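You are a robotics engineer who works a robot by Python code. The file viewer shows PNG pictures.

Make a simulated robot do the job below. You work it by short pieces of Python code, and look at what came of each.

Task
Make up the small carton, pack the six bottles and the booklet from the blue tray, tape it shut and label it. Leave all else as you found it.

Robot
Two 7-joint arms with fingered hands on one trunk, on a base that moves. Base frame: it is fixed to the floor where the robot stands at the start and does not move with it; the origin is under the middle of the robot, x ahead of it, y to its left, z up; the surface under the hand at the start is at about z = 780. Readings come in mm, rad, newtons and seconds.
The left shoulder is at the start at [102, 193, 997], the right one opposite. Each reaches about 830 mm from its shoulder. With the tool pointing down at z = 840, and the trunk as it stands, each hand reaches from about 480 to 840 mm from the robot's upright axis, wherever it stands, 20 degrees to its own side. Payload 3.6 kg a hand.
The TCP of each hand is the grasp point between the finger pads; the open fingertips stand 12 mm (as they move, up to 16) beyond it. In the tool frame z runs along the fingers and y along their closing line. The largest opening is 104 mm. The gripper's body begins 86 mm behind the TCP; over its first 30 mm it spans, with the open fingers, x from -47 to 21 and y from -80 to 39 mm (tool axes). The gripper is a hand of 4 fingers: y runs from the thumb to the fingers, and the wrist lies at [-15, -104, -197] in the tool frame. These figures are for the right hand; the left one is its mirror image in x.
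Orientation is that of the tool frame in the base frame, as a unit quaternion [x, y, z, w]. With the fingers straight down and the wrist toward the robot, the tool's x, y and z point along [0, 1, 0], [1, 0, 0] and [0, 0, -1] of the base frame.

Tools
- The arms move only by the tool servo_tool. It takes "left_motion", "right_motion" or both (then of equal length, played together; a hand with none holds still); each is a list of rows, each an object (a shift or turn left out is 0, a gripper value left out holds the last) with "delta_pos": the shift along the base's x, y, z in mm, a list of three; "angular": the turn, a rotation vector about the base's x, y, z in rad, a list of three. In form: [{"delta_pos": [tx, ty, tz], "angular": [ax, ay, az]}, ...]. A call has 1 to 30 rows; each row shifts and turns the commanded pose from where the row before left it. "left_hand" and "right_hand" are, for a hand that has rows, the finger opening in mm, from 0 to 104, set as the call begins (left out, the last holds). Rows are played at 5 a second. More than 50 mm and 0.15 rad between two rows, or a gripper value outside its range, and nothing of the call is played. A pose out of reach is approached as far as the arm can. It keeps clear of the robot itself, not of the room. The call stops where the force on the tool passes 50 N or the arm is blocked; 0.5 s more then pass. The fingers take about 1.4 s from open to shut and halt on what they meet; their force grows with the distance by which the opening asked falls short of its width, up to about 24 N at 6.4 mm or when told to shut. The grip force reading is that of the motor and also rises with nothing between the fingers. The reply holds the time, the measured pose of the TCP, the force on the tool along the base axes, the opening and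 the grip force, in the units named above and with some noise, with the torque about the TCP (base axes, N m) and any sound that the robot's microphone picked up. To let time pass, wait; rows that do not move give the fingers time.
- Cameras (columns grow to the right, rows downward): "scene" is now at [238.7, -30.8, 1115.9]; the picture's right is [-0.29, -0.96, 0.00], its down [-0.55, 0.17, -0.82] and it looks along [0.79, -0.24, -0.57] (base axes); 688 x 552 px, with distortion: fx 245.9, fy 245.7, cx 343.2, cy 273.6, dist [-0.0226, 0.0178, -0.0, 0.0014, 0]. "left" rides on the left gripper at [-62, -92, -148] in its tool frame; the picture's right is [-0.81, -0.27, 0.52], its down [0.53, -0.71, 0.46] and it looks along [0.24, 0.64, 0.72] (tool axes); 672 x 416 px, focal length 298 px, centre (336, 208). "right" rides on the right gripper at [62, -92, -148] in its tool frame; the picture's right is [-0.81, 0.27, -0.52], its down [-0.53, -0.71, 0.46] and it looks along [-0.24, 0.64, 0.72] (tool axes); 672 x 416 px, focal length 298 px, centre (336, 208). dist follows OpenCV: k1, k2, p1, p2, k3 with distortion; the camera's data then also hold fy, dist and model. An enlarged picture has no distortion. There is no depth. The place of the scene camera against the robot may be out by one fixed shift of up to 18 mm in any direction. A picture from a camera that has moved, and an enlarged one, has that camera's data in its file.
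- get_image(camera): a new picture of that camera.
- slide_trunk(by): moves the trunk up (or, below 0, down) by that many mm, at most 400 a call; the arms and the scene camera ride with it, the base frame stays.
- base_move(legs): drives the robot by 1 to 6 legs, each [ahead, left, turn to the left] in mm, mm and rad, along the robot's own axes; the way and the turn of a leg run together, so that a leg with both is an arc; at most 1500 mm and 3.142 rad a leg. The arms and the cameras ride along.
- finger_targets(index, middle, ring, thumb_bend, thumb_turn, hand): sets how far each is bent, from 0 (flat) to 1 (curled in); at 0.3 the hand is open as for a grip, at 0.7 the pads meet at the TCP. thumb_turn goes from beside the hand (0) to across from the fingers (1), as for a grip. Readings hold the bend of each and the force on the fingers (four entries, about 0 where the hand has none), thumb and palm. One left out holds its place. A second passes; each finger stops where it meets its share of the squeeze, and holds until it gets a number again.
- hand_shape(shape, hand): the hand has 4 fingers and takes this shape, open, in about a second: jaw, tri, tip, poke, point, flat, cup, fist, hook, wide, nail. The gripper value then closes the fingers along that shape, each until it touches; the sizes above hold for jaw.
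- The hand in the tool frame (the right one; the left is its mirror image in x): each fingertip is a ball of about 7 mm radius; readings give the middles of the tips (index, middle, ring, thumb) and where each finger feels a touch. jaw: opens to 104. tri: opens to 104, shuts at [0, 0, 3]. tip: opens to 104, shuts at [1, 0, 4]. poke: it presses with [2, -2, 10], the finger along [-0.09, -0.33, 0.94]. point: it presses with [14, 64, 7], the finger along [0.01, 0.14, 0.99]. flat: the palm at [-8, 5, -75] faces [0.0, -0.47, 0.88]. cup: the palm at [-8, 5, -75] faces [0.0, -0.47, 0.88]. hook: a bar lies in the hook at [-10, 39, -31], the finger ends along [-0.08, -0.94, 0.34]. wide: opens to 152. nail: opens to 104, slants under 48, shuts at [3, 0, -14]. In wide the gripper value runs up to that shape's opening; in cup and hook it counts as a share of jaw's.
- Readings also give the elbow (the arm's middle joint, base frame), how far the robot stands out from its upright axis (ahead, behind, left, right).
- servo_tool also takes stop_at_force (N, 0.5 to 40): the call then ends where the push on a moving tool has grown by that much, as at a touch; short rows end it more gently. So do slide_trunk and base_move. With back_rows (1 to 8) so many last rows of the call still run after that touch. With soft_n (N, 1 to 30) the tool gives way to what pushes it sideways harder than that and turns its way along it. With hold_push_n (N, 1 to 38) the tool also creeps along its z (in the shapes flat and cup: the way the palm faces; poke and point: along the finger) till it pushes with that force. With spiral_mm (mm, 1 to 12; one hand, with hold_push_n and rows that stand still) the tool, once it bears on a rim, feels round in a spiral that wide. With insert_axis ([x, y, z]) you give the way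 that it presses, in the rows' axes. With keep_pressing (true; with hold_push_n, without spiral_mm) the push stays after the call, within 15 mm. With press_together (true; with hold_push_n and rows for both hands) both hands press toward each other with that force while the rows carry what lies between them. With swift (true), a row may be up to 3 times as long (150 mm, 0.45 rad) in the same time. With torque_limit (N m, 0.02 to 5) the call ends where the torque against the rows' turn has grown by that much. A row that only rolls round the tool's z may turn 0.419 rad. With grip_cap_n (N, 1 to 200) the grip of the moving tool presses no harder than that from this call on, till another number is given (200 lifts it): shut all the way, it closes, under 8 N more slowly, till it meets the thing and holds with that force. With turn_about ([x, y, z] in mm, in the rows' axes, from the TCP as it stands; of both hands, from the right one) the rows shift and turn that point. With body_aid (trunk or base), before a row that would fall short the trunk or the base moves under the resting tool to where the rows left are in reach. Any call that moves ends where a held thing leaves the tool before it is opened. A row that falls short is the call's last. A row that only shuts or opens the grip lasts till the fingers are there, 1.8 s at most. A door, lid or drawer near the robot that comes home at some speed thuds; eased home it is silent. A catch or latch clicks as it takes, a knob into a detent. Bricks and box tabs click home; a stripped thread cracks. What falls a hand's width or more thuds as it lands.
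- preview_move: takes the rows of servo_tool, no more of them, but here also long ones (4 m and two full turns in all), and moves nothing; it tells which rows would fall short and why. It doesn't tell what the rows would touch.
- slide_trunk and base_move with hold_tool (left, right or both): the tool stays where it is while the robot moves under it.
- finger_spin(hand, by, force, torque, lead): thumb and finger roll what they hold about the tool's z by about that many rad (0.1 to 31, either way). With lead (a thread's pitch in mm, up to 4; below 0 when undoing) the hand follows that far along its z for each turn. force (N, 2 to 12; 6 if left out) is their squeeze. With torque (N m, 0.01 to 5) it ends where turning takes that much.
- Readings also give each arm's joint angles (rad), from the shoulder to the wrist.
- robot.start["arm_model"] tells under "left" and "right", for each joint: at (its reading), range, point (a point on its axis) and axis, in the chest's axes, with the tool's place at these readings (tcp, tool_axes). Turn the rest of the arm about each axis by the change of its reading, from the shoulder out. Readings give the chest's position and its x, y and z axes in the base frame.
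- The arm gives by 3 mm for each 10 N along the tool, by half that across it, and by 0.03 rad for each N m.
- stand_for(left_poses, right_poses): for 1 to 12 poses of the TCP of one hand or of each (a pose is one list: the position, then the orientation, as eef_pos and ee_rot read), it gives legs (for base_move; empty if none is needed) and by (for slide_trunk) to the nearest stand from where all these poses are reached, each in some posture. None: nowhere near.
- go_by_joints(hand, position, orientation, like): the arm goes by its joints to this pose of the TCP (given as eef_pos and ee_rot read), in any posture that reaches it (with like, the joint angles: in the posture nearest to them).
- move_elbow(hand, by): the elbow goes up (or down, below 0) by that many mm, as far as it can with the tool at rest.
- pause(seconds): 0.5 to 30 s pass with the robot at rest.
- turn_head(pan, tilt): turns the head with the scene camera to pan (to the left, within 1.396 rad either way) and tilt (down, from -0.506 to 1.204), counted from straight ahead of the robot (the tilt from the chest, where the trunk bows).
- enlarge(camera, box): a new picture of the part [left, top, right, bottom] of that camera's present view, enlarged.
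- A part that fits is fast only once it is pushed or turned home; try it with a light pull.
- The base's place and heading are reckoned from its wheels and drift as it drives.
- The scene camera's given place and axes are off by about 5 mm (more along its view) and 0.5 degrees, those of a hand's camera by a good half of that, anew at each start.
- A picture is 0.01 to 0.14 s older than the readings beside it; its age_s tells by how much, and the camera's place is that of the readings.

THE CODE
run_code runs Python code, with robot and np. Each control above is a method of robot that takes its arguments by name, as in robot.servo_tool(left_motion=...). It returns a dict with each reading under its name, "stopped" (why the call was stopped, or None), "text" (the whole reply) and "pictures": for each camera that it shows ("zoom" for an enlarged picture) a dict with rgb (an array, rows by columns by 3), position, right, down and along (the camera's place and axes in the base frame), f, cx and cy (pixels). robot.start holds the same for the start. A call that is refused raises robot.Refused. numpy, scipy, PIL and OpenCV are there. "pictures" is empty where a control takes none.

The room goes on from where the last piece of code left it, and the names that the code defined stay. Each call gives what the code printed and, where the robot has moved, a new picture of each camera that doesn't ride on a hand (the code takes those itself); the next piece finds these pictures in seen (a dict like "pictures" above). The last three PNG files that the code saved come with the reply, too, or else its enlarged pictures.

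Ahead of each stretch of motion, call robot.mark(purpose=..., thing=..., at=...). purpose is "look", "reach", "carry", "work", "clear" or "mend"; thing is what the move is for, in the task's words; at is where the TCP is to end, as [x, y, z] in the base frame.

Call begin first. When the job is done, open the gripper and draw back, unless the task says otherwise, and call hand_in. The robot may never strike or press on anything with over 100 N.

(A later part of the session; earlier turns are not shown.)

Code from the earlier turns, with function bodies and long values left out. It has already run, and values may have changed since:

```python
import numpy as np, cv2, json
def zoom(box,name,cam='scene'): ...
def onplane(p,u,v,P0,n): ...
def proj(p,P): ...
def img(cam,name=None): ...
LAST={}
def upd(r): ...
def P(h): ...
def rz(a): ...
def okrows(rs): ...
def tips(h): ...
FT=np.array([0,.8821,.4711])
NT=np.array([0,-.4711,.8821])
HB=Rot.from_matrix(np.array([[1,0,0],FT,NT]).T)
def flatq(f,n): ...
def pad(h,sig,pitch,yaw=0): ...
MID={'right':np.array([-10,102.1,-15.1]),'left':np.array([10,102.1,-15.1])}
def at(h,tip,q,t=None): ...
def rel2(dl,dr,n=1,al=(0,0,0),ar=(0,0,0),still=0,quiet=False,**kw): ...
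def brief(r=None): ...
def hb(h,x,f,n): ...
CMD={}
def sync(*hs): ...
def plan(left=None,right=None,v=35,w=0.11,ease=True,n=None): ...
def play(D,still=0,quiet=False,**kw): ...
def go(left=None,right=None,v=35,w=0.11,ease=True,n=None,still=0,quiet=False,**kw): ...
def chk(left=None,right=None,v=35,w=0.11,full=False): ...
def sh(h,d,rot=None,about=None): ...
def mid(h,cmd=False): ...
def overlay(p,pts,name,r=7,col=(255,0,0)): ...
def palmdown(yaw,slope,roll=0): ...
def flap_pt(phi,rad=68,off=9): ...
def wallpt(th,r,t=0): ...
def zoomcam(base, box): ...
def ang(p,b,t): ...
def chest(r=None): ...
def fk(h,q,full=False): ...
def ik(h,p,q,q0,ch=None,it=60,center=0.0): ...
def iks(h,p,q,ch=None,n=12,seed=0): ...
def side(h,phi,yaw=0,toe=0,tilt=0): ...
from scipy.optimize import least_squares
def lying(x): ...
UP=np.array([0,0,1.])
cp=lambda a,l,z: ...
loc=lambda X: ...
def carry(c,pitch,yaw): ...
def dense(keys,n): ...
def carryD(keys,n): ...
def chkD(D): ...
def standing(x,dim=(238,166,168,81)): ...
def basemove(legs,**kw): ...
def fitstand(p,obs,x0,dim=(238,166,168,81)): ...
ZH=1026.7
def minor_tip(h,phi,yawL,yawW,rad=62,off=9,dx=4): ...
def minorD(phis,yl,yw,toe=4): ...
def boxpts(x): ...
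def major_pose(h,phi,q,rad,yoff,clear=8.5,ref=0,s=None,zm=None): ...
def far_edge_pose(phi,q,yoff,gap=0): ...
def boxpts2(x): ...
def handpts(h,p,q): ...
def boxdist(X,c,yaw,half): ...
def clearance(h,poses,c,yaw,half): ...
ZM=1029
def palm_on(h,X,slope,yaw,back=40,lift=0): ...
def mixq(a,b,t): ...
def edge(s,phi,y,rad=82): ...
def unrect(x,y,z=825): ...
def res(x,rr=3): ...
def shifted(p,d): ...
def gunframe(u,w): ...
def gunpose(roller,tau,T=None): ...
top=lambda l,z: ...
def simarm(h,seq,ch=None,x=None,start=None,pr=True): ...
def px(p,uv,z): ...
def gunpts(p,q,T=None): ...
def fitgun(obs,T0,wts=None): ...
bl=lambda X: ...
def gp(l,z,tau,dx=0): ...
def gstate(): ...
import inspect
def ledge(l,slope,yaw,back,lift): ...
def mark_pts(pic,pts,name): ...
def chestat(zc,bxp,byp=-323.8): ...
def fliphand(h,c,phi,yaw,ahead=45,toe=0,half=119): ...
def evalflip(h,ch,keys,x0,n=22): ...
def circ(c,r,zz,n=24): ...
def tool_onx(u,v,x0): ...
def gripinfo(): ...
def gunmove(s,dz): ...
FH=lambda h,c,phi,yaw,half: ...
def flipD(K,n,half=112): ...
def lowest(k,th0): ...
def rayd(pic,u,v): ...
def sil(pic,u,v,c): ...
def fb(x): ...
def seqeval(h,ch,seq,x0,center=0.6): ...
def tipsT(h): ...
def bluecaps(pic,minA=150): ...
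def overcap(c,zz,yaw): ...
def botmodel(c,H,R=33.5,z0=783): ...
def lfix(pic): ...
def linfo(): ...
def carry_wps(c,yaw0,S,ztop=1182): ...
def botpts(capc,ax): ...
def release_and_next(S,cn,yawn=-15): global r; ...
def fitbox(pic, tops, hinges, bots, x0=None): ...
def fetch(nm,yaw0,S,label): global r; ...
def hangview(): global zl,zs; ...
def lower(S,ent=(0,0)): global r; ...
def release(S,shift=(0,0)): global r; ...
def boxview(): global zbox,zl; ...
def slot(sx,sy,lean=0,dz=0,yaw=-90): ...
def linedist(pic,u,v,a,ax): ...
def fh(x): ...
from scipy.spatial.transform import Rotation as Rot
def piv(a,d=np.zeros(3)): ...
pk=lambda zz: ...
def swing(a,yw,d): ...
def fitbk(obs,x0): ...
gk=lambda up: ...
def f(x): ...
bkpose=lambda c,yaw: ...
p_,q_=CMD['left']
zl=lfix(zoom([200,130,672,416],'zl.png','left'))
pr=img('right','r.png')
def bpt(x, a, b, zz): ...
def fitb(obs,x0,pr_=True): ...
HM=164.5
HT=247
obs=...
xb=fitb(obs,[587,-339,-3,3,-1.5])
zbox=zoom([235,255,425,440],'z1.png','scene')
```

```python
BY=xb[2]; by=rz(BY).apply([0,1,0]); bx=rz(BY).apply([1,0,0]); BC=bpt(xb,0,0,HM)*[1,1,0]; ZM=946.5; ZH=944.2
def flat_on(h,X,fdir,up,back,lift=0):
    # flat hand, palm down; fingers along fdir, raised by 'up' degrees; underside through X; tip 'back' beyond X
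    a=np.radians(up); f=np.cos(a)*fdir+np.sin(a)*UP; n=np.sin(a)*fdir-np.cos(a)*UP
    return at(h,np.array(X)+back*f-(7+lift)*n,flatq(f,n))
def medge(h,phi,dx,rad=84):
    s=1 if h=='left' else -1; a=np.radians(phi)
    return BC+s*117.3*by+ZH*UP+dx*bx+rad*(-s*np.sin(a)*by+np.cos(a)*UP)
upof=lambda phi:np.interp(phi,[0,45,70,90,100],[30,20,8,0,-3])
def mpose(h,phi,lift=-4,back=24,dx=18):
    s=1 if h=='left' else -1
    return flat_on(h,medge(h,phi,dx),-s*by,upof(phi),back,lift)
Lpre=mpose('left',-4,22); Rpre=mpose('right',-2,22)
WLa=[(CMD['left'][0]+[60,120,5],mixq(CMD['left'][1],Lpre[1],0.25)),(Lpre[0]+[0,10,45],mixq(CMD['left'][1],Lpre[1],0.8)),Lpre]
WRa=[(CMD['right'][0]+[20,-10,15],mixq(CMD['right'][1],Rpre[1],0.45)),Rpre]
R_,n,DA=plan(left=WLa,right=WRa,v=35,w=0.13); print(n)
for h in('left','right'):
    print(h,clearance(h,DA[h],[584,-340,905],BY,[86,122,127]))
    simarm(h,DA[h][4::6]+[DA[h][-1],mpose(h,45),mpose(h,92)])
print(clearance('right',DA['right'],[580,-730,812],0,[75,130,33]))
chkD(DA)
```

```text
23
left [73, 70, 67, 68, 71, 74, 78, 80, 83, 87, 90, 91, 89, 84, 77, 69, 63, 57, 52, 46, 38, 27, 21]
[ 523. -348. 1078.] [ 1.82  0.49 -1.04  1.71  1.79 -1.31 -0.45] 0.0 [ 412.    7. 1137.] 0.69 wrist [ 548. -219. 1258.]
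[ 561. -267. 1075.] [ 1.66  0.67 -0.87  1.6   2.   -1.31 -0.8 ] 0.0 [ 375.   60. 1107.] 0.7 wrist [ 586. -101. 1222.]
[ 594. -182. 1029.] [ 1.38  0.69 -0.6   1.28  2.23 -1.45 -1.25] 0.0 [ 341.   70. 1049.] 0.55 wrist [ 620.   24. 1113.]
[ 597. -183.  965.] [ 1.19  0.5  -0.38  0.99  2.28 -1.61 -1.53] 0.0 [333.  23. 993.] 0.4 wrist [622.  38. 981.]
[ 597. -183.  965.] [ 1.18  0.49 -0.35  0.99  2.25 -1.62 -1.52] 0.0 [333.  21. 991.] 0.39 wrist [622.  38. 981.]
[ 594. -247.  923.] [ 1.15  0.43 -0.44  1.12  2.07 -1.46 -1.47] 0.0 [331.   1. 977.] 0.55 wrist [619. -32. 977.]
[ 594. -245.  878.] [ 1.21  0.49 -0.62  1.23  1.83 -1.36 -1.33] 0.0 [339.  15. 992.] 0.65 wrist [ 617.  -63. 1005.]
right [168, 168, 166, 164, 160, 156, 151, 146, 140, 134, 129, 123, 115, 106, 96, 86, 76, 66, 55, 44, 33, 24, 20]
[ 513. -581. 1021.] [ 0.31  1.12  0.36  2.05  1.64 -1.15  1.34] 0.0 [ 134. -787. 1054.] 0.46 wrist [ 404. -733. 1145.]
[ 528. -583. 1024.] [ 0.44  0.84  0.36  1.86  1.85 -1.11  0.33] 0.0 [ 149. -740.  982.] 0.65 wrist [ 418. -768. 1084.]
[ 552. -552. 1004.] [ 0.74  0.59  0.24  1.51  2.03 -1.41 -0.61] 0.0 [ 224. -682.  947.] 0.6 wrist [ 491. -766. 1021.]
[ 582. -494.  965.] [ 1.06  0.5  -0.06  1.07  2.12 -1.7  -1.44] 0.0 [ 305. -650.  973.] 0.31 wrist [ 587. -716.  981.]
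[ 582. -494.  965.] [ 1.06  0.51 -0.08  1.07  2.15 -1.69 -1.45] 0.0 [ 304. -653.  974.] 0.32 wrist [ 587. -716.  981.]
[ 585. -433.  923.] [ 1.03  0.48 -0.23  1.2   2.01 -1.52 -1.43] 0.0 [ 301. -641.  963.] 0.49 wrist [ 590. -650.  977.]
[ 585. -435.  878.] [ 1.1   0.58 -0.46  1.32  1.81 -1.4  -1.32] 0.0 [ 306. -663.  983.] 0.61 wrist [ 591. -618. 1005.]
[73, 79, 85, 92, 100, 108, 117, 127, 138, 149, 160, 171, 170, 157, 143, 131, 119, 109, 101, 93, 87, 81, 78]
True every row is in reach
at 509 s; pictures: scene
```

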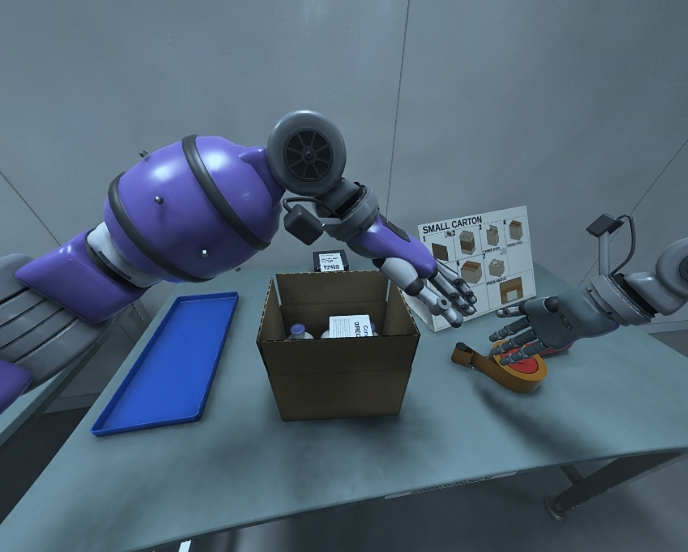

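```python
import inspect
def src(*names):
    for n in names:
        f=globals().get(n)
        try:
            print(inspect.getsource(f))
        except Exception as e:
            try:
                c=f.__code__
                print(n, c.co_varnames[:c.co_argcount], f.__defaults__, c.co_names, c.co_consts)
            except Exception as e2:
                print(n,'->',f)
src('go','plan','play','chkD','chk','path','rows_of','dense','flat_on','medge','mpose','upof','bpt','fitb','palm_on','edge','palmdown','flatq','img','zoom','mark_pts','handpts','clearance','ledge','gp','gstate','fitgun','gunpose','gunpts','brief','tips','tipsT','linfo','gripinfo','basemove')
```

```text
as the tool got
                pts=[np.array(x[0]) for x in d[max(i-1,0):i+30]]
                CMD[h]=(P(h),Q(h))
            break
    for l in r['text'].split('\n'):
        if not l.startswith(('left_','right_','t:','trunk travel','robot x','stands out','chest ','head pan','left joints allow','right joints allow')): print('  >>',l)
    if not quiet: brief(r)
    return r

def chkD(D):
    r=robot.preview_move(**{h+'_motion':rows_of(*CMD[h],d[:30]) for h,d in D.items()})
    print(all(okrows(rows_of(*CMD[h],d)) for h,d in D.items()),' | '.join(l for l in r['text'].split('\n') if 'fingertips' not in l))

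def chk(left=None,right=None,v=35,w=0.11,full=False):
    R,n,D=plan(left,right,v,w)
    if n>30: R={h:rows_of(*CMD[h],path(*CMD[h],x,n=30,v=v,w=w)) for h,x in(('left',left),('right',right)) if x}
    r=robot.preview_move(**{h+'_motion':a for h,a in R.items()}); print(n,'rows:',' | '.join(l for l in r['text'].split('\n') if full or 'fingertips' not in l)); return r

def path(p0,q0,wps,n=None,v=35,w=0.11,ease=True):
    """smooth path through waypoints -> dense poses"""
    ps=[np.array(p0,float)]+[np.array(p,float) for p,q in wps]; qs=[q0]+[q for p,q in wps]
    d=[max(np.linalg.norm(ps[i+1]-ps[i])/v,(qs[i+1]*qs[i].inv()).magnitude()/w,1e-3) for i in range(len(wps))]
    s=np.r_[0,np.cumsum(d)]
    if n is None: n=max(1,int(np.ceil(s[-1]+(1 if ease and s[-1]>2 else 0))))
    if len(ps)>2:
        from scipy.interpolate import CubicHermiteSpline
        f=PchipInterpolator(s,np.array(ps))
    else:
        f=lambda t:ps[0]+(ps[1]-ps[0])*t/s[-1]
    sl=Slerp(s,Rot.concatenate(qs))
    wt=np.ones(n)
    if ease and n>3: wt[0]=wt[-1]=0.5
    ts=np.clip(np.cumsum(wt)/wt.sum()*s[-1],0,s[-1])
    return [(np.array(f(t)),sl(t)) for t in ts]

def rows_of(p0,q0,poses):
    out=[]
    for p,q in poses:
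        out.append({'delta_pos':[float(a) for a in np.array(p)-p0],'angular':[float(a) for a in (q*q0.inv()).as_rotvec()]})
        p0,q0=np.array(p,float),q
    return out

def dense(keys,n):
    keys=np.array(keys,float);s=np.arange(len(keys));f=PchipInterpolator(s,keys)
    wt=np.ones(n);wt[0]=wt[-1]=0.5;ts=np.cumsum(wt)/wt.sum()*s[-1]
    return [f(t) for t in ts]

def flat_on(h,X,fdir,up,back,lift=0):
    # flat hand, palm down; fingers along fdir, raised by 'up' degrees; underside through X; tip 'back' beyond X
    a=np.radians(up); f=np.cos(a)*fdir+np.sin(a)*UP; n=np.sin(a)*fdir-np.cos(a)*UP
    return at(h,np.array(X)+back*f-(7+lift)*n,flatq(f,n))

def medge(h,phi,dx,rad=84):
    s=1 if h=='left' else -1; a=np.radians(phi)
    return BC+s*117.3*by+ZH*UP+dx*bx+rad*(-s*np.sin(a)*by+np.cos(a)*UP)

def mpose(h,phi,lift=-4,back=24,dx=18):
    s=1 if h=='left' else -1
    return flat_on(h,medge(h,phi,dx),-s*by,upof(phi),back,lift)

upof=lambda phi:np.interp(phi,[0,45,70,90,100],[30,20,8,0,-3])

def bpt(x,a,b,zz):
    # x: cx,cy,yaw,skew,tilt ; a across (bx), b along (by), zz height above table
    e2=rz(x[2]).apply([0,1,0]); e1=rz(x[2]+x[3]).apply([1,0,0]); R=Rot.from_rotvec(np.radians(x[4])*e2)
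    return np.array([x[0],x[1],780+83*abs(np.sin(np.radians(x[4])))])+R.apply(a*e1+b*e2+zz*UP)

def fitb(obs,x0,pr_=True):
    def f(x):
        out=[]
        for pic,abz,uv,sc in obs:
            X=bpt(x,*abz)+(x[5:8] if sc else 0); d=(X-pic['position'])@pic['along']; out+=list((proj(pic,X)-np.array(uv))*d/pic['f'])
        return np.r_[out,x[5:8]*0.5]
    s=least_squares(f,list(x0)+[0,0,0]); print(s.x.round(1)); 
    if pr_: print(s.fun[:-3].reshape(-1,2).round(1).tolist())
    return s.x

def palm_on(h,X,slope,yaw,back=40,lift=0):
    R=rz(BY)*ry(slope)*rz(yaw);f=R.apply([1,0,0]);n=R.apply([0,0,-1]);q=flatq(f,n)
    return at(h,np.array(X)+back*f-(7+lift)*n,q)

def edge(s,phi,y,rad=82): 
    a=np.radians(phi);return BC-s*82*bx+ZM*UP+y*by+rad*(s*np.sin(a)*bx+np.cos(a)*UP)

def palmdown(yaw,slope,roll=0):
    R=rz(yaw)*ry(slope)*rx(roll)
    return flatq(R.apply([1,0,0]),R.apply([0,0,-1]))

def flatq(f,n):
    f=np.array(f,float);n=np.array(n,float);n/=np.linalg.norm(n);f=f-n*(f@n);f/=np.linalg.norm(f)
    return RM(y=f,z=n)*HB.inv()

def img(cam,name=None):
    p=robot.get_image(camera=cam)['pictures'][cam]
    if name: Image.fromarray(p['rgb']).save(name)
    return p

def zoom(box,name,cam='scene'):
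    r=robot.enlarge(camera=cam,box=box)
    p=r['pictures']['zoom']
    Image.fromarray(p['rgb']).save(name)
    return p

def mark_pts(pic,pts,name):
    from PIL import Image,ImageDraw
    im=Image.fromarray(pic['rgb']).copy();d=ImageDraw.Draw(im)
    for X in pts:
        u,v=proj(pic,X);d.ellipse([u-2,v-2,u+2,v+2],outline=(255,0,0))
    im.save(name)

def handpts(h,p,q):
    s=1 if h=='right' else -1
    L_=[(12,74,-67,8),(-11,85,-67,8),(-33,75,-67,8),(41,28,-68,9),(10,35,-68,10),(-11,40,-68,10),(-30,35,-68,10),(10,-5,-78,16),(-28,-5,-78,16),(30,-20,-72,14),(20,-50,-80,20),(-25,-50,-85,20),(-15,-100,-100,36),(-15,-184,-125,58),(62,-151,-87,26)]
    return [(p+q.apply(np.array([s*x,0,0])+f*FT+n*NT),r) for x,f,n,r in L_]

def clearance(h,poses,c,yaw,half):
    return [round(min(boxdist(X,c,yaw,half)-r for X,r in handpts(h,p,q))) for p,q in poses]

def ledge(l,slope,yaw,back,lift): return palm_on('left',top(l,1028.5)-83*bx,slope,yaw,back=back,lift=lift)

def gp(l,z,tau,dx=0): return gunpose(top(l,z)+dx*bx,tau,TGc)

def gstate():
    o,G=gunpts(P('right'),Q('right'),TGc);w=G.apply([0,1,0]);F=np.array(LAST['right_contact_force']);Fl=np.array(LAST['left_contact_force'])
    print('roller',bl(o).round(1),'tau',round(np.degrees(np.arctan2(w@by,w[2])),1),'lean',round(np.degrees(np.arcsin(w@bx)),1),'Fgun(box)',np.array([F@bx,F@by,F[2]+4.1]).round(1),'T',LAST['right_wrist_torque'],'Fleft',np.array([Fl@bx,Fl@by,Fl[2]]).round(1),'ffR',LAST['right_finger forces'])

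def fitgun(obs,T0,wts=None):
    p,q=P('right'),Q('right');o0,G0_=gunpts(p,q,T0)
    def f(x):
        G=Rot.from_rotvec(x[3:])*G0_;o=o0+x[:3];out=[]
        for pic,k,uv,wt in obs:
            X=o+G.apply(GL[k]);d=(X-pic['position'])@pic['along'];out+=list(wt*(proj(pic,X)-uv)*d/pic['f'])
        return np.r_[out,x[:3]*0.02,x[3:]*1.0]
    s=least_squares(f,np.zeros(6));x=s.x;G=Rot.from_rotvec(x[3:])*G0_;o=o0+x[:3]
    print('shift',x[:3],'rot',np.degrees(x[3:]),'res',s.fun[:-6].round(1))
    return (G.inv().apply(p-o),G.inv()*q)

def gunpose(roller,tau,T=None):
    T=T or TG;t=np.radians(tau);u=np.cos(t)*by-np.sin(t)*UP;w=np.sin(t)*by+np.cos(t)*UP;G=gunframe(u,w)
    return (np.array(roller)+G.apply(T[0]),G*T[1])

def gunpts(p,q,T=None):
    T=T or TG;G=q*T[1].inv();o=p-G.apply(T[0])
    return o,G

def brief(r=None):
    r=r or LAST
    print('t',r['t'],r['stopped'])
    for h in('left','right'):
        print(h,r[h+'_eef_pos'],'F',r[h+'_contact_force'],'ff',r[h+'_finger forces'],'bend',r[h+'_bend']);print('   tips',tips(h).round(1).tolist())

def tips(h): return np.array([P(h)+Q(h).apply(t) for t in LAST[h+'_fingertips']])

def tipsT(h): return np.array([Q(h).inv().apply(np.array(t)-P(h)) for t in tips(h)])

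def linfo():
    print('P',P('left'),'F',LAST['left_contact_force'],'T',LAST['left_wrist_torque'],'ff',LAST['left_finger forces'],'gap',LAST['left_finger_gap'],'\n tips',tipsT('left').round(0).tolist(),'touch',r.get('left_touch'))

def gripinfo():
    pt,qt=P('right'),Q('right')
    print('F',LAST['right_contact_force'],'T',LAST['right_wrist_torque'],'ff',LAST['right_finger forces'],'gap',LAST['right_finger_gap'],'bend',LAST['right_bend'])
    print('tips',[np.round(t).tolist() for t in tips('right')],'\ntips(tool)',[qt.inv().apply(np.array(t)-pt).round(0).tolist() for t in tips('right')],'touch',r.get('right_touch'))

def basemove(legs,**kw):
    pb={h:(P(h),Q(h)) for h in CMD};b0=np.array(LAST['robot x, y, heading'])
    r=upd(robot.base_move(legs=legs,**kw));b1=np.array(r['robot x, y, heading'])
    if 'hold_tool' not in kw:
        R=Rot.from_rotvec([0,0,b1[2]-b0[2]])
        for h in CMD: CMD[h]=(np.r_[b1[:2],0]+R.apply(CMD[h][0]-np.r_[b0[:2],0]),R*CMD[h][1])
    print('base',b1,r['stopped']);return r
at 509 s; pictures: none, as the robot has not moved
```

```python
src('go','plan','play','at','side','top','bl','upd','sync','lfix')
print(HB.as_matrix().round(2),FT,NT)
print({h:(DA[h][-1][0].round(1),len(DA[h])) for h in DA})
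print(CMD['left'][0],CMD['right'][0],P('left'),P('right'))
ps=img('scene','s.png'); pl=img('left','l.png'); pr=img('right','r.png')
```

```text
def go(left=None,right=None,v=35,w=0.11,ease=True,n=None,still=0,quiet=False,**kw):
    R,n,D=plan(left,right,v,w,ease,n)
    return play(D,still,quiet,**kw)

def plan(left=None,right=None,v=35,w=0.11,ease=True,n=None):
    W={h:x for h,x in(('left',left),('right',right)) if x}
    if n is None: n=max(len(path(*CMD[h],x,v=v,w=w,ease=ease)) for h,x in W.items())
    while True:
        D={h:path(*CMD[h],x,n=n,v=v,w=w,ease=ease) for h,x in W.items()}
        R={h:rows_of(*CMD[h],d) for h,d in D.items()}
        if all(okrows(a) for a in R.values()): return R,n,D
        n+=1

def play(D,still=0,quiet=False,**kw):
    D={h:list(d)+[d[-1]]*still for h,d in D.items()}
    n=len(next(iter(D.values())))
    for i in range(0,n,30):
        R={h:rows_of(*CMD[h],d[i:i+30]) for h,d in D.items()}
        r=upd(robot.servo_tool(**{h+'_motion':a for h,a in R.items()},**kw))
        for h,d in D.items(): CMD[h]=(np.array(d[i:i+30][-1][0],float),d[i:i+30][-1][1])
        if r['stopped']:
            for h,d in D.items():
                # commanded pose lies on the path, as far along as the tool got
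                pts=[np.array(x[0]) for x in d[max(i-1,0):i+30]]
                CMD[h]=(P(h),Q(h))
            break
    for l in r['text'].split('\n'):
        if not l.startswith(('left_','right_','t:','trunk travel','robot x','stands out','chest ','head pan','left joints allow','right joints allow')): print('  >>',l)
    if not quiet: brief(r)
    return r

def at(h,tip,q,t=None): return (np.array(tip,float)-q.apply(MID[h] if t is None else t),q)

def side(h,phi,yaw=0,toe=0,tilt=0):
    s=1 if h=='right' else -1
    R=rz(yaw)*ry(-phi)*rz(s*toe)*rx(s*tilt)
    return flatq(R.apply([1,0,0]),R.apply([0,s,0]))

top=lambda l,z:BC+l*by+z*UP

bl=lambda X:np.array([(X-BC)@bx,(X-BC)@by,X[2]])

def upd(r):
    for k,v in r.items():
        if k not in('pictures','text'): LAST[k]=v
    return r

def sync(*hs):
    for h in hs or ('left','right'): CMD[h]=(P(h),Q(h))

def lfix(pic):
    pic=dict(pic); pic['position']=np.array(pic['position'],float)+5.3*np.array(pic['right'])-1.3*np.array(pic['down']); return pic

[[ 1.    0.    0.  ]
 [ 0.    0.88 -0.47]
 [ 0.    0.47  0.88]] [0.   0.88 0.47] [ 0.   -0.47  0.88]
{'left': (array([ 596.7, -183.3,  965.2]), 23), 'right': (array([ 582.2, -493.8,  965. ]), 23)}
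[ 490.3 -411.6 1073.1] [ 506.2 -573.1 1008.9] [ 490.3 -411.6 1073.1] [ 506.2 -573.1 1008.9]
at 509 s; pictures: s.png, l.png, r.png
```

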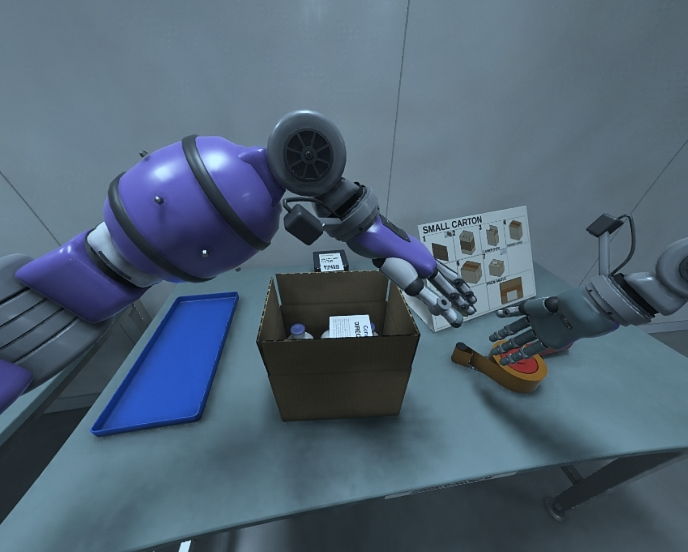

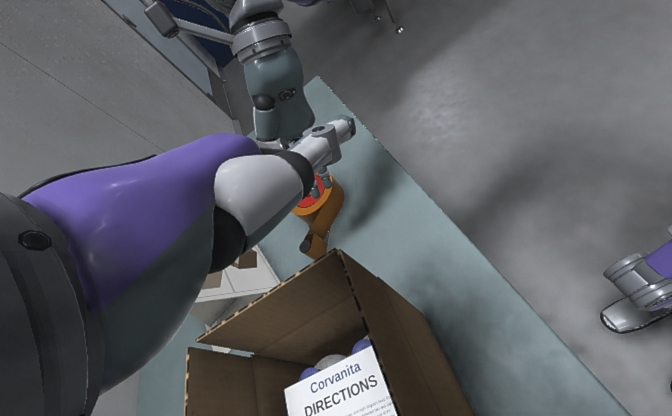

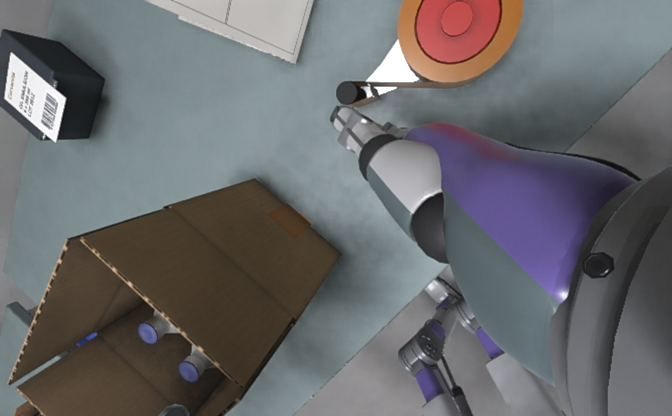

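```python
z=zoom([410,195,545,335],'card.png')
for h in DA:
    print(h)
    for p,q in DA[h][::2]+[DA[h][-1]]:
        t=p+q.apply(MID[h]); f=q.apply(FT); n=q.apply(NT)
        print('  tip',bl(t).round(0),'f',f.round(2),'n',n.round(2))
print(MID)
```

```text
left
  tip [ -75. -174. 1095.] f [-0.06 -0.89 -0.45] n [ 0.02  0.45 -0.89]
  tip [ -62. -144. 1104.] f [-0.06 -0.92 -0.4 ] n [ 0.01  0.4  -0.92]
  tip [ -49. -114. 1111.] f [-0.06 -0.94 -0.34] n [ 0.01  0.34 -0.94]
  tip [ -37.  -84. 1117.] f [-0.06 -0.96 -0.29] n [ 0.01  0.29 -0.96]
  tip [ -26.  -55. 1123.] f [-0.06 -0.97 -0.23] n [ 0.01  0.23 -0.97]
  tip [ -15.  -21. 1130.] f [-0.06 -0.99 -0.13] n [ 0.    0.13 -0.99]
  tip [  -3.   19. 1129.] f [-0.06 -1.   -0.02] n [-0.    0.02 -1.  ]
  tip [   7.   58. 1123.] f [-0.05 -0.99  0.1 ] n [-0.01 -0.1  -1.  ]
  tip [  15.   89. 1112.] f [-0.05 -0.98  0.21] n [-0.01 -0.21 -0.98]
  tip [  17.  108. 1100.] f [-0.05 -0.95  0.32] n [-0.02 -0.32 -0.95]
  tip [  18.  116. 1082.] f [-0.04 -0.9   0.42] n [-0.02 -0.42 -0.91]
  tip [  18.  117. 1065.] f [-0.04 -0.87  0.5 ] n [-0.02 -0.5  -0.87]
  tip [  18.  117. 1065.] f [-0.04 -0.87  0.5 ] n [-0.02 -0.5  -0.87]
right
  tip [ -35. -299.  926.] f [ 0.39  0.06 -0.92] n [-0.05  1.    0.04]
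  tip [  -7. -300.  943.] f [ 0.58  0.09 -0.81] n [-0.17  0.98 -0.01]
  tip [  18. -295.  962.] f [ 0.73  0.15 -0.67] n [-0.28  0.96 -0.09]
  tip [  39. -287.  984.] f [ 0.84  0.23 -0.5 ] n [-0.36  0.91 -0.19]
  tip [  55. -275. 1008.] f [ 0.89  0.33 -0.31] n [-0.42  0.86 -0.3 ]
  tip [  64. -262. 1032.] f [ 0.9   0.43 -0.12] n [-0.44  0.8  -0.42]
  tip [  67. -244. 1052.] f [0.84 0.53 0.06] n [-0.42  0.73 -0.53]
  tip [  65. -220. 1068.] f [0.74 0.63 0.23] n [-0.38  0.67 -0.64]
  tip [  57. -193. 1077.] f [0.59 0.72 0.36] n [-0.3   0.61 -0.74]
  tip [  45. -164. 1080.] f [0.41 0.79 0.45] n [-0.2   0.56 -0.81]
  tip [  30. -135. 1074.] f [0.2  0.84 0.5 ] n [-0.07  0.52 -0.85]
  tip [  18. -114. 1065.] f [0.04 0.87 0.5 ] n [ 0.02  0.5  -0.87]
  tip [  18. -114. 1065.] f [0.04 0.87 0.5 ] n [ 0.02  0.5  -0.87]
{'right': array([-11. , 106.3, -19. ]), 'left': array([ 11. , 106. , -18.8])}
at 509 s; pictures: card.png
```

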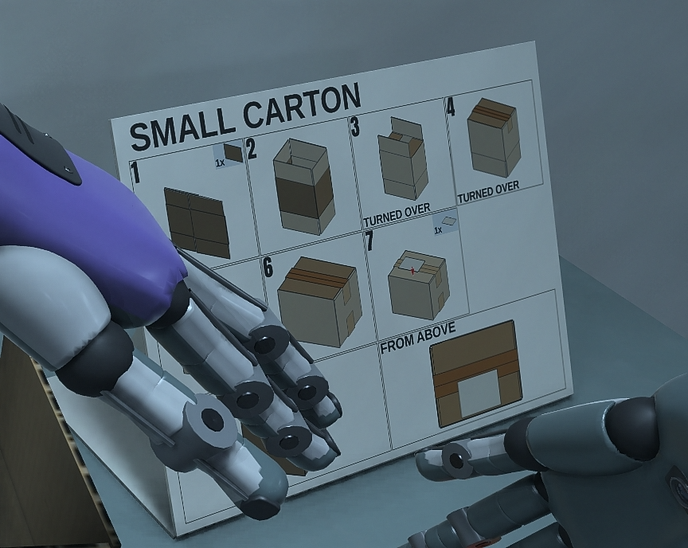

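```python
robot.mark(purpose="reach",thing="carton's short top flaps",at=[float(a) for a in DA['left'][-1][0]])
r=play(DA)
ps=img('scene','s.png'); pl=img('left','l.png'); pr=img('right','r.png')
```

```text
t 514.0 None
left [595.4, -184.4, 964.9] F [-0.3, 0.0, -0.9] ff [0.0, 0.0, 0.1, 0.0, 0.1, 0.0] bend [0.01, 0.0, 0.0, 0.7, 0.0]
   tips [[583.1, -216.9, 1055.5], [604.6, -225.1, 1064.7], [625.3, -217.7, 1060.0], [556.0, -173.7, 1038.7]]
right [583.8, -492.0, 966.0] F [0.3, 0.9, 0.4] ff [0.1, 0.0, 0.0, 0.0, 0.0, 0.0] bend [0.0, 0.0, 0.0, 0.32, 0.0]
   tips [[573.9, -460.9, 1059.8], [595.5, -452.4, 1066.0], [618.1, -463.0, 1061.0], [542.1, -499.9, 1038.8]]
at 514 s; pictures: scene, s.png, l.png, r.png
```

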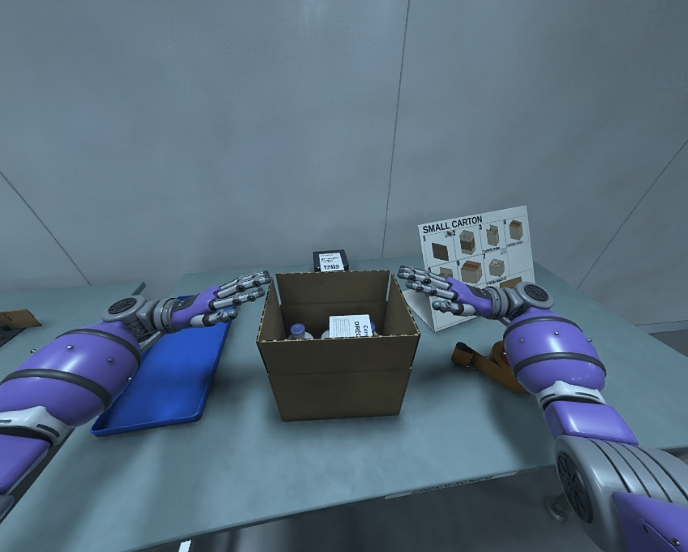

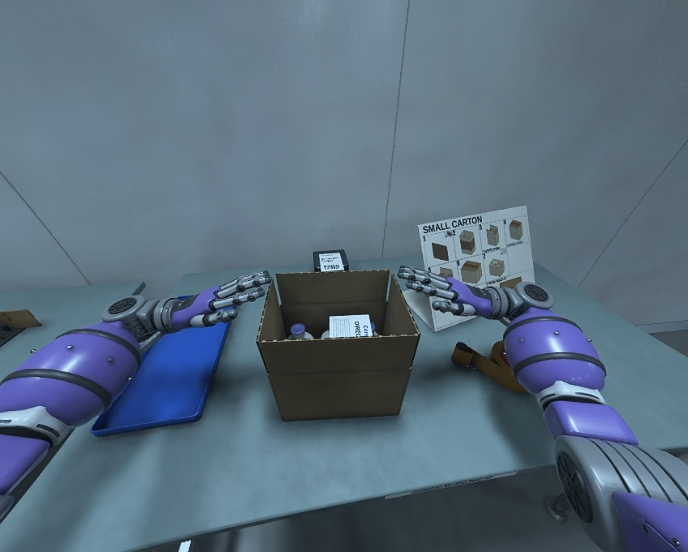

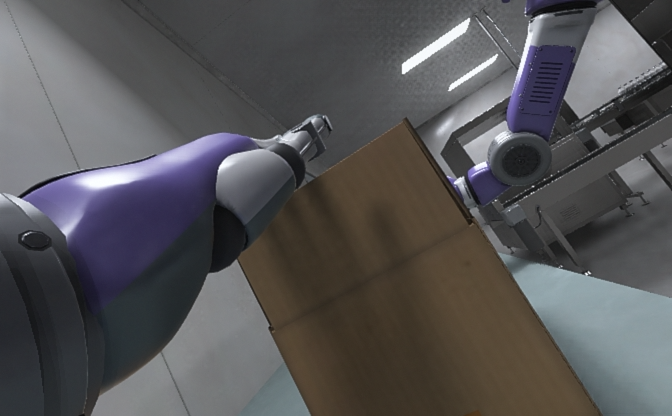

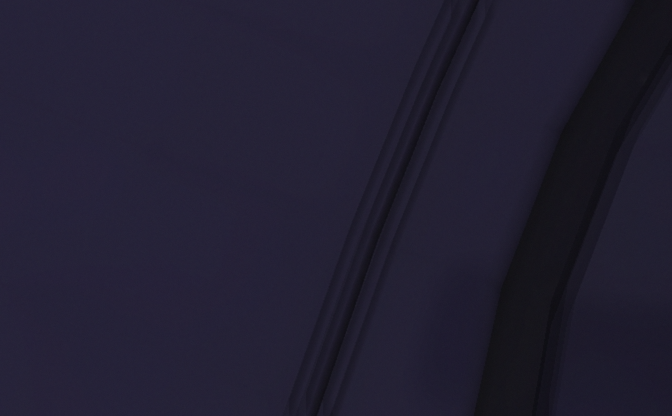

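```python
kl=dense([[-4,22],[1,2],[16,-4],[36,-4],[56,-4],[76,-4],[95,-3]],22)
kr=dense([[-2,22],[2,2],[12,-4],[22,-4],[32,-4],[42,-4],[50,-3]],22)
D={'left':[mpose('left',a,b) for a,b in kl],'right':[mpose('right',a,b) for a,b in kr]}
chkD(D)
robot.mark(purpose="work",thing="carton's short top flaps",at=[float(a) for a in D['left'][-1][0]])
D1={h:D[h][:10] for h in D}; D2={h:D[h][10:] for h in D}
r=play(D,stop_at_force=16) if False else play(D)
print(bl(tips('left')[1]),bl(tips('right')[1]))
ps=img('scene'); z=zoom([230,230,450,430],'z.png'); pl=img('left','l.png')
```

```text
True every row is in reach
t 518.9 None
left [592.7, -245.4, 882.5] F [0.0, -2.2, 13.1] ff [0.0, 0.0, 0.2, 0.1, 12.9, 0.0] bend [0.01, 0.0, 0.01, 0.7, 0.0]
   tips [[577.9, -319.1, 946.8], [599.1, -331.6, 947.1], [621.8, -323.7, 946.4], [552.2, -273.4, 952.0]]
right [586.0, -429.1, 924.1] F [-0.2, 2.0, 8.6] ff [3.7, 0.1, 3.5, 0.1, 0.0, 0.0] bend [0.0, 0.01, 0.01, 0.32, 0.0]
   tips [[576.3, -379.4, 1009.6], [597.1, -370.9, 1014.9], [619.7, -380.2, 1010.1], [544.6, -422.1, 997.2]]
[ 16.35   8.88 947.07] [  16.16  -30.49 1014.91]
at 519 s; pictures: scene, z.png, l.png
```

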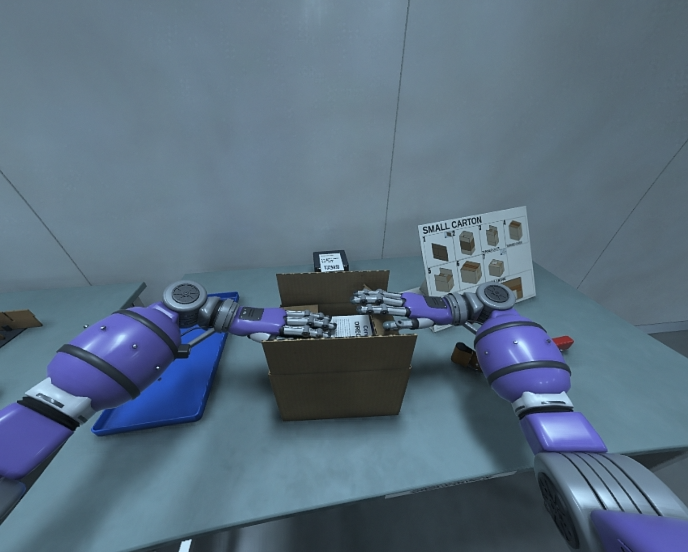

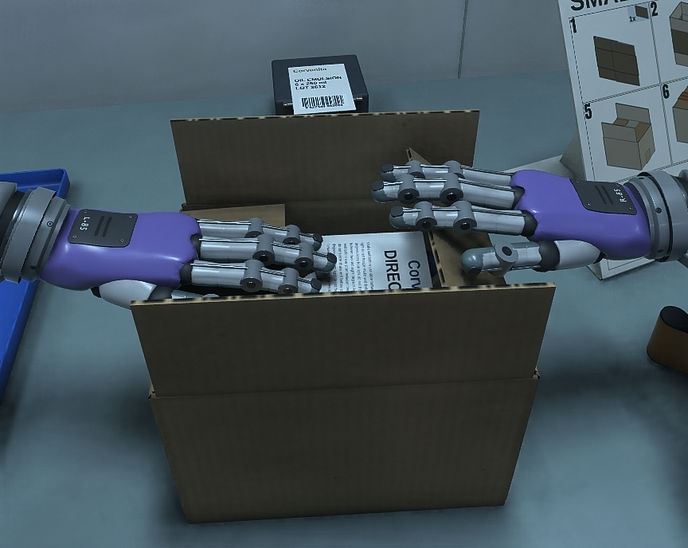

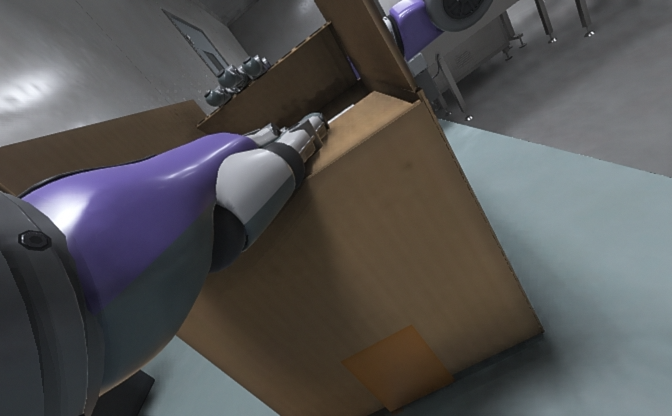

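```python
print(LAST.get('left_touch'),LAST.get('right_touch'))
print([k for k in LAST if 'touch' in k])
def nmaj(phi,slope,lift,back=22,y=50,yaw=-35,rad=82): return palm_on('left',edge(+1,phi,y,rad),slope,yaw,back=back,lift=lift)
NP=nmaj(-3,-28,22)
print('pre',NP[0],bl(NP[0]+NP[1].apply(MID['left'])))
for X,r_ in handpts('left',*NP): print(bl(X).round(0),r_)
w1=mpose('left',60,10,back=10); w2=flat_on('left',top(120,1045)+10*bx,-by,20,0)
R_,n,D=plan(left=[w1,w2,NP],v=30,w=0.1)
print(n); chkD(D)
for p,q in D['left']:
    print(bl(p+q.apply(MID['left'])).round(0), [bl(X).round(0).tolist() for X,r_ in handpts('left',p,q)[3:4]+handpts('left',p,q)[9:10]+handpts('left',p,q)[-1:]])
```

```text
[None, None, None, [-25.2, 5.4, -65.5]] [[11.7, 77.8, -36.1], None, [-32.1, 79.2, -33.8], None]
['left_touch', 'right_touch']
pre [ 466.55 -257.27  968.21] [ -83.99   37.38 1062.45]
[-104.   25. 1053.] 8
[ -84.   37. 1063.] 8
[ -80.   61. 1065.] 8
[-152.   27. 1028.] 9
[-131.   49. 1039.] 10
[-117.   63. 1047.] 10
[-111.   81. 1050.] 10
[-165.   72. 1032.] 16
[-146.  103. 1043.] 16
[-183.   64. 1016.] 14
[-203.   89. 1014.] 20
[-183.  126. 1031.] 20
[-231.  147. 1022.] 36
[-304.  195. 1012.] 58
[-301.  113.  970.] 26
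17
True left hand would fall short: row 17 (row 17: joint 4 at its end (1 is at the shoulder); short by 14.0 mm and 0.035 rad; the last pose is in reach with the trunk moved by 50.0 mm; with body_aid the robot looks for a place from which the rows are in reach)
[ 18.  13. 954.] [[-34.0, 70.0, 954.0], [-23.0, 118.0, 957.0], [-55.0, 249.0, 969.0]]
[ 18.  24. 980.] [[-34.0, 80.0, 975.0], [-23.0, 129.0, 973.0], [-55.0, 260.0, 972.0]]
[  18.   38. 1004.] [[-34.0, 94.0, 993.0], [-23.0, 141.0, 987.0], [-55.0, 272.0, 973.0]]
[  16.   65. 1024.] [[-36.0, 120.0, 1011.0], [-25.0, 167.0, 1002.0], [-57.0, 297.0, 982.0]]
[  13.  104. 1043.] [[-39.0, 158.0, 1027.0], [-28.0, 205.0, 1016.0], [-60.0, 335.0, 990.0]]
[  10.  122. 1052.] [[-43.0, 175.0, 1034.0], [-32.0, 222.0, 1021.0], [-66.0, 350.0, 990.0]]
[   9.  123. 1053.] [[-48.0, 171.0, 1034.0], [-41.0, 218.0, 1022.0], [-86.0, 343.0, 991.0]]
[   7.  122. 1055.] [[-54.0, 165.0, 1034.0], [-52.0, 213.0, 1023.0], [-107.0, 333.0, 992.0]]
[   2.  121. 1056.] [[-62.0, 158.0, 1034.0], [-64.0, 207.0, 1023.0], [-129.0, 321.0, 991.0]]
[  -4.  119. 1057.] [[-71.0, 150.0, 1034.0], [-77.0, 198.0, 1023.0], [-152.0, 306.0, 990.0]]
[ -12.  115. 1058.] [[-81.0, 140.0, 1033.0], [-91.0, 187.0, 1023.0], [-175.0, 288.0, 989.0]]
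[ -22.  109. 1059.] [[-92.0, 127.0, 1033.0], [-106.0, 173.0, 1022.0], [-199.0, 266.0, 986.0]]
[ -33.   99. 1060.] [[-104.0, 111.0, 1032.0], [-122.0, 156.0, 1021.0], [-222.0, 240.0, 984.0]]
[ -46.   87. 1061.] [[-117.0, 92.0, 1031.0], [-139.0, 135.0, 1020.0], [-245.0, 210.0, 980.0]]
[ -60.   70. 1061.] [[-130.0, 70.0, 1030.0], [-156.0, 110.0, 1018.0], [-268.0, 175.0, 977.0]]
[ -76.   50. 1062.] [[-145.0, 42.0, 1029.0], [-174.0, 80.0, 1017.0], [-290.0, 135.0, 972.0]]
[ -84.   37. 1062.] [[-152.0, 27.0, 1028.0], [-183.0, 64.0, 1016.0], [-301.0, 113.0, 970.0]]
at 519 s; pictures: scene
```

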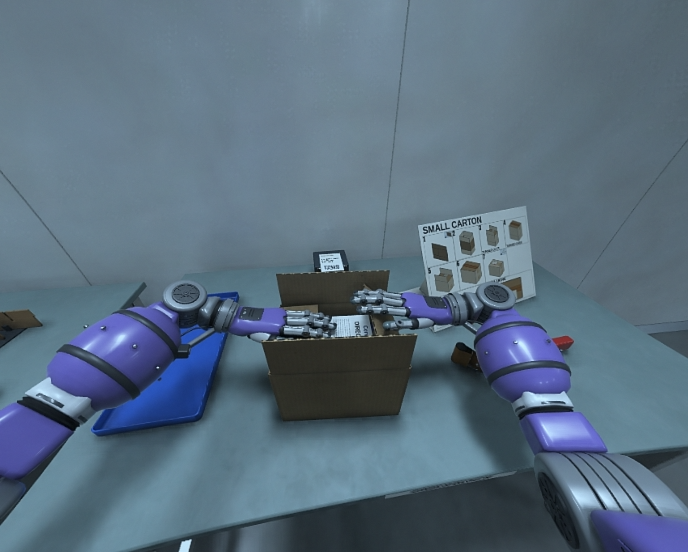

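```python
YW=-48
NP=nmaj(-3,-28,22,back=20,y=45,yaw=YW)
def flapclear(h,poses):
    # clearance to the two upright long flaps
    out=[]
    for p,q in poses:
        m=1e9
        for X,r_ in handpts(h,p,q):
            b=bl(X)
            for sx in(-82,82):
                d=np.linalg.norm([max(abs(b[0]-sx)-2,0),max(abs(b[1])-119,0),max(b[2]-1030,0)])-r_
                m=min(m,d)
        out.append(round(m))
    return out
w1=mpose('left',55,10,back=12); w2=flat_on('left',top(95,1066)+5*bx,-by,22,0)
w3=nmaj(-3,-26,34,back=35,y=85,yaw=-62)
R_,n,D=plan(left=[w1,w2,w3,NP],v=30,w=0.1)
print(n); chkD(D); print(flapclear('left',D['left']))
for p,q in D['left']: print(bl(p+q.apply(MID['left'])).round(0),end=' ')
DL=D
# preview the sweep too
keys=dense([[-3,-28,22],[1,-28,2],[15,-25,-5],[30,-20,-5],[45,-13,-5],[58,-8,-5]],14)
S=[nmaj(a,b,c,back=20,y=45,yaw=YW) for a,b,c in keys]
chkD({'left':DL['left'][::1]+S})
```

```text
16
True every row is in reach
[29, 29, 29, 33, 34, 41, 29, 19, 18, 20, 25, 29, 33, 31, 25, 21]
[ 18.  13. 952.] [ 18.  23. 976.] [  18.   35. 1000.] [  17.   52. 1027.] [  11.   82. 1057.] [   4.   97. 1073.] [  -6.   94. 1075.] [ -20.   89. 1076.] [ -37.   83. 1076.] [ -54.   77. 1076.] [ -69.   70. 1075.] [ -82.   62. 1074.] [ -89.   54. 1072.] [ -90.   48. 1071.] [ -89.   36. 1064.] [ -88.   30. 1060.] True every row is in reach
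at 519 s; pictures: scene
```

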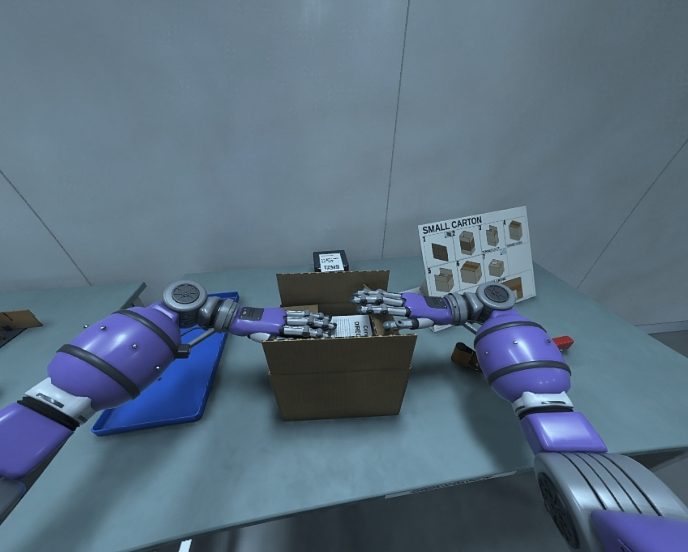

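```python
robot.mark(purpose="reach",thing="carton's near long top flap",at=[float(a) for a in NP[0]])
r=play(DL)
ps=img('scene'); z=zoom([230,230,450,430],'z.png'); pl=img('left','l.png')
```

```text
t 522.8 None
left [471.1, -251.0, 970.6] F [0.3, -0.9, -0.6] ff [0.1, 0.0, 0.0, 0.0, 0.0, 0.0] bend [0.0, 0.0, 0.0, 0.7, 0.0]
   tips [[473.5, -312.9, 1048.2], [493.8, -307.9, 1059.4], [503.2, -286.6, 1064.0], [426.2, -296.7, 1025.0]]
right [585.3, -430.9, 920.7] F [0.3, -1.0, 1.2] ff [0.1, 0.1, 1.7, 0.0, 0.1, 0.1] bend [0.0, 0.01, 0.0, 0.32, 0.0]
   tips [[575.6, -383.0, 1011.9], [597.9, -372.4, 1011.1], [620.8, -382.6, 1010.3], [544.8, -423.2, 994.2]]
at 523 s; pictures: scene, z.png, l.png
```

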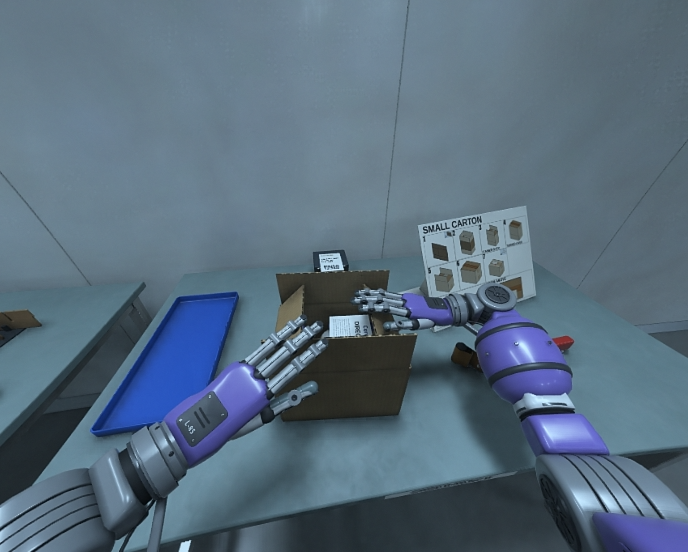

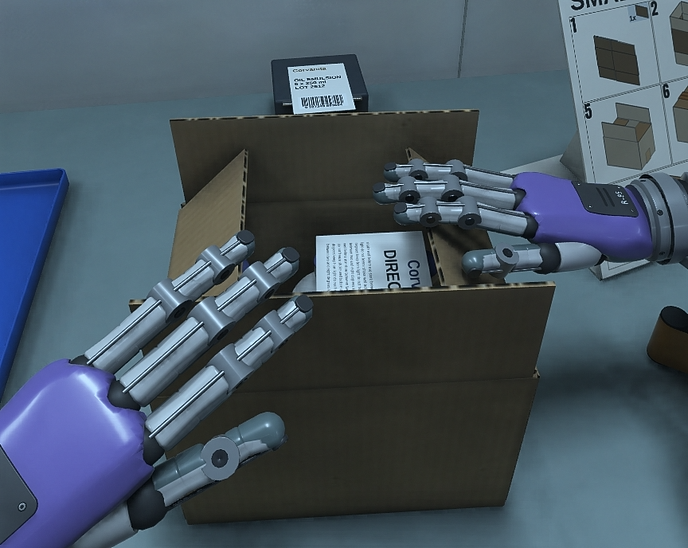

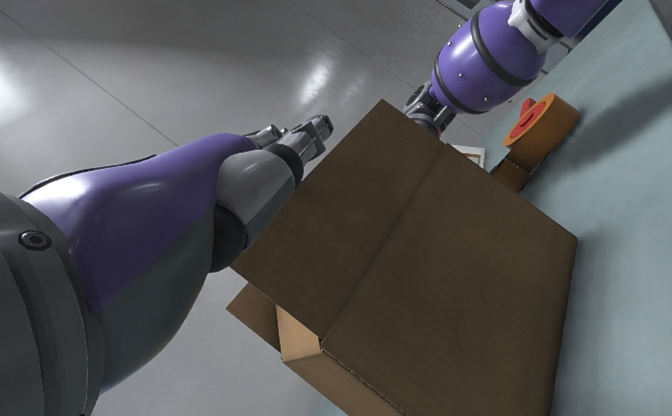

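```python
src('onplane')
def onbx(pic,uv,a):
    d=rayd(pic,*uv) if rayd.__code__.co_argcount==3 else rayd(pic,uv)
    o=np.array(pic['position']); t=(a-(o-BC)@bx)/(d@bx); return o+t*d
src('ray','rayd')
for uv in [(245,151),(408,148),(171,120),(479,110)]:
    print(uv,bl(onbx(z,uv,80)).round(1))
```

```text
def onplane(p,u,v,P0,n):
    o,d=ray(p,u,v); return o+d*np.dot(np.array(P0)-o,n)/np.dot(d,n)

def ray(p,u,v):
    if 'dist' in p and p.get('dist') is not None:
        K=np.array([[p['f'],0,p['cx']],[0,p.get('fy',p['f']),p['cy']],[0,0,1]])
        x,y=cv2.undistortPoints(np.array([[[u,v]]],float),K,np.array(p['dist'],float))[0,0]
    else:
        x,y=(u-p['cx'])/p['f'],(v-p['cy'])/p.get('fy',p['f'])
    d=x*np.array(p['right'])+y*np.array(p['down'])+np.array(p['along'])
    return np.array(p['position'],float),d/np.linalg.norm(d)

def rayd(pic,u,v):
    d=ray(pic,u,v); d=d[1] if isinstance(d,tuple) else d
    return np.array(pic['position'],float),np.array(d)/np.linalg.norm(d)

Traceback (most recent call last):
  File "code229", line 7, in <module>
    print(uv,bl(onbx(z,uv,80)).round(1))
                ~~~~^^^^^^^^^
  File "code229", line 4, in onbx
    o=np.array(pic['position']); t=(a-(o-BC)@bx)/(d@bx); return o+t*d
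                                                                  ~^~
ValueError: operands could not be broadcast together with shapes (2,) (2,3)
at 523 s; pictures: none, as the robot has not moved
```

```python
def onbx(pic,uv,a): return onplane(pic,uv[0],uv[1],BC+a*bx,bx)
for uv,a in [((245,151),80),((408,148),80),((171,120),82),((479,110),82),((129,301),-82),((554,284),-82)]:
    print(uv,bl(onbx(z,uv,a)).round(1))
```

```text
(245, 151) [  80.    64.8 1004.6]
(408, 148) [  80.   -59.3 1002.3]
(171, 120) [  82.   116.  1033.6]
(479, 110) [  82.  -111.3 1034.1]
(129, 301) [ -82.   111.2 1028.9]
(554, 284) [ -82.  -118.8 1028. ]
at 523 s; pictures: none, as the robot has not moved
```

```python
def rflat(l,zu,up,dx): return flat_on('right',top(l,zu)+dx*bx,by,up,0)
W=[rflat(20,1013,10,26),rflat(72,1014,6,35),rflat(80,995,4,38),rflat(74,941,-1,38)]
R_,n,D=plan(right=W,v=16,w=0.08)
print(n); chkD(D); print(flapclear('right',D['right']))
for p,q in D['right']: print(bl(p+q.apply(MID['right'])).round(0),end=' ')
print()
def handdist(a,b): return min(np.linalg.norm(X-Y)-r1-r2 for X,r1 in handpts('left',*a) for Y,r2 in handpts('right',*b))
print([round(handdist(CMD['left'],d)) for d in D['right']])
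robot.mark(purpose="work",thing="carton's short top flaps",at=[float(a) for a in W[-1][0]])
r=play(D,still=1)
print(bl(tips('right')[1]),LAST['right_touch'])
ps=img('scene'); z=zoom([230,230,450,430],'z.png'); pl=img('left','l.png')
```

```text
11
True every row is in reach
[28, 25, 21, 18, 12, 6, 3, 2, 2, 2, 2]
[  19.  -23. 1012.] [  22.   -5. 1017.] [  25.   13. 1020.] [  28.   32. 1021.] [  31.   51. 1022.] [  34.   68. 1021.] [  37.   77. 1011.] [ 38.  80. 993.] [ 38.  81. 975.] [ 38.  78. 957.] [ 38.  74. 948.] 
[101, 93, 88, 80, 71, 68, 74, 85, 97, 110, 117]
t 525.7 None
left [470.8, -249.6, 970.9] F [-0.9, 0.8, 0.3] ff [0.1, 0.0, 0.1, 0.0, 0.0, 0.0] bend [0.0, 0.0, 0.0, 0.7, 0.0]
   tips [[473.1, -311.6, 1048.4], [493.3, -306.7, 1059.6], [502.8, -285.4, 1064.3], [425.8, -295.3, 1025.3]]
right [610.5, -350.6, 885.5] F [1.3, 3.7, 6.9] ff [0.8, 0.2, 2.2, 0.1, 4.0, 0.1] bend [0.0, 0.0, 0.0, 0.33, 0.0]
   tips [[603.4, -275.8, 951.8], [625.4, -264.9, 952.6], [647.7, -276.8, 951.1], [571.3, -319.9, 952.9]]
[ 39.52  76.68 952.63] [[11.0, 94.3, -19.6], None, [-33.1, 94.5, -17.8], [22.6, 5.6, -66.4]]
at 526 s; pictures: scene, z.png, l.png
```

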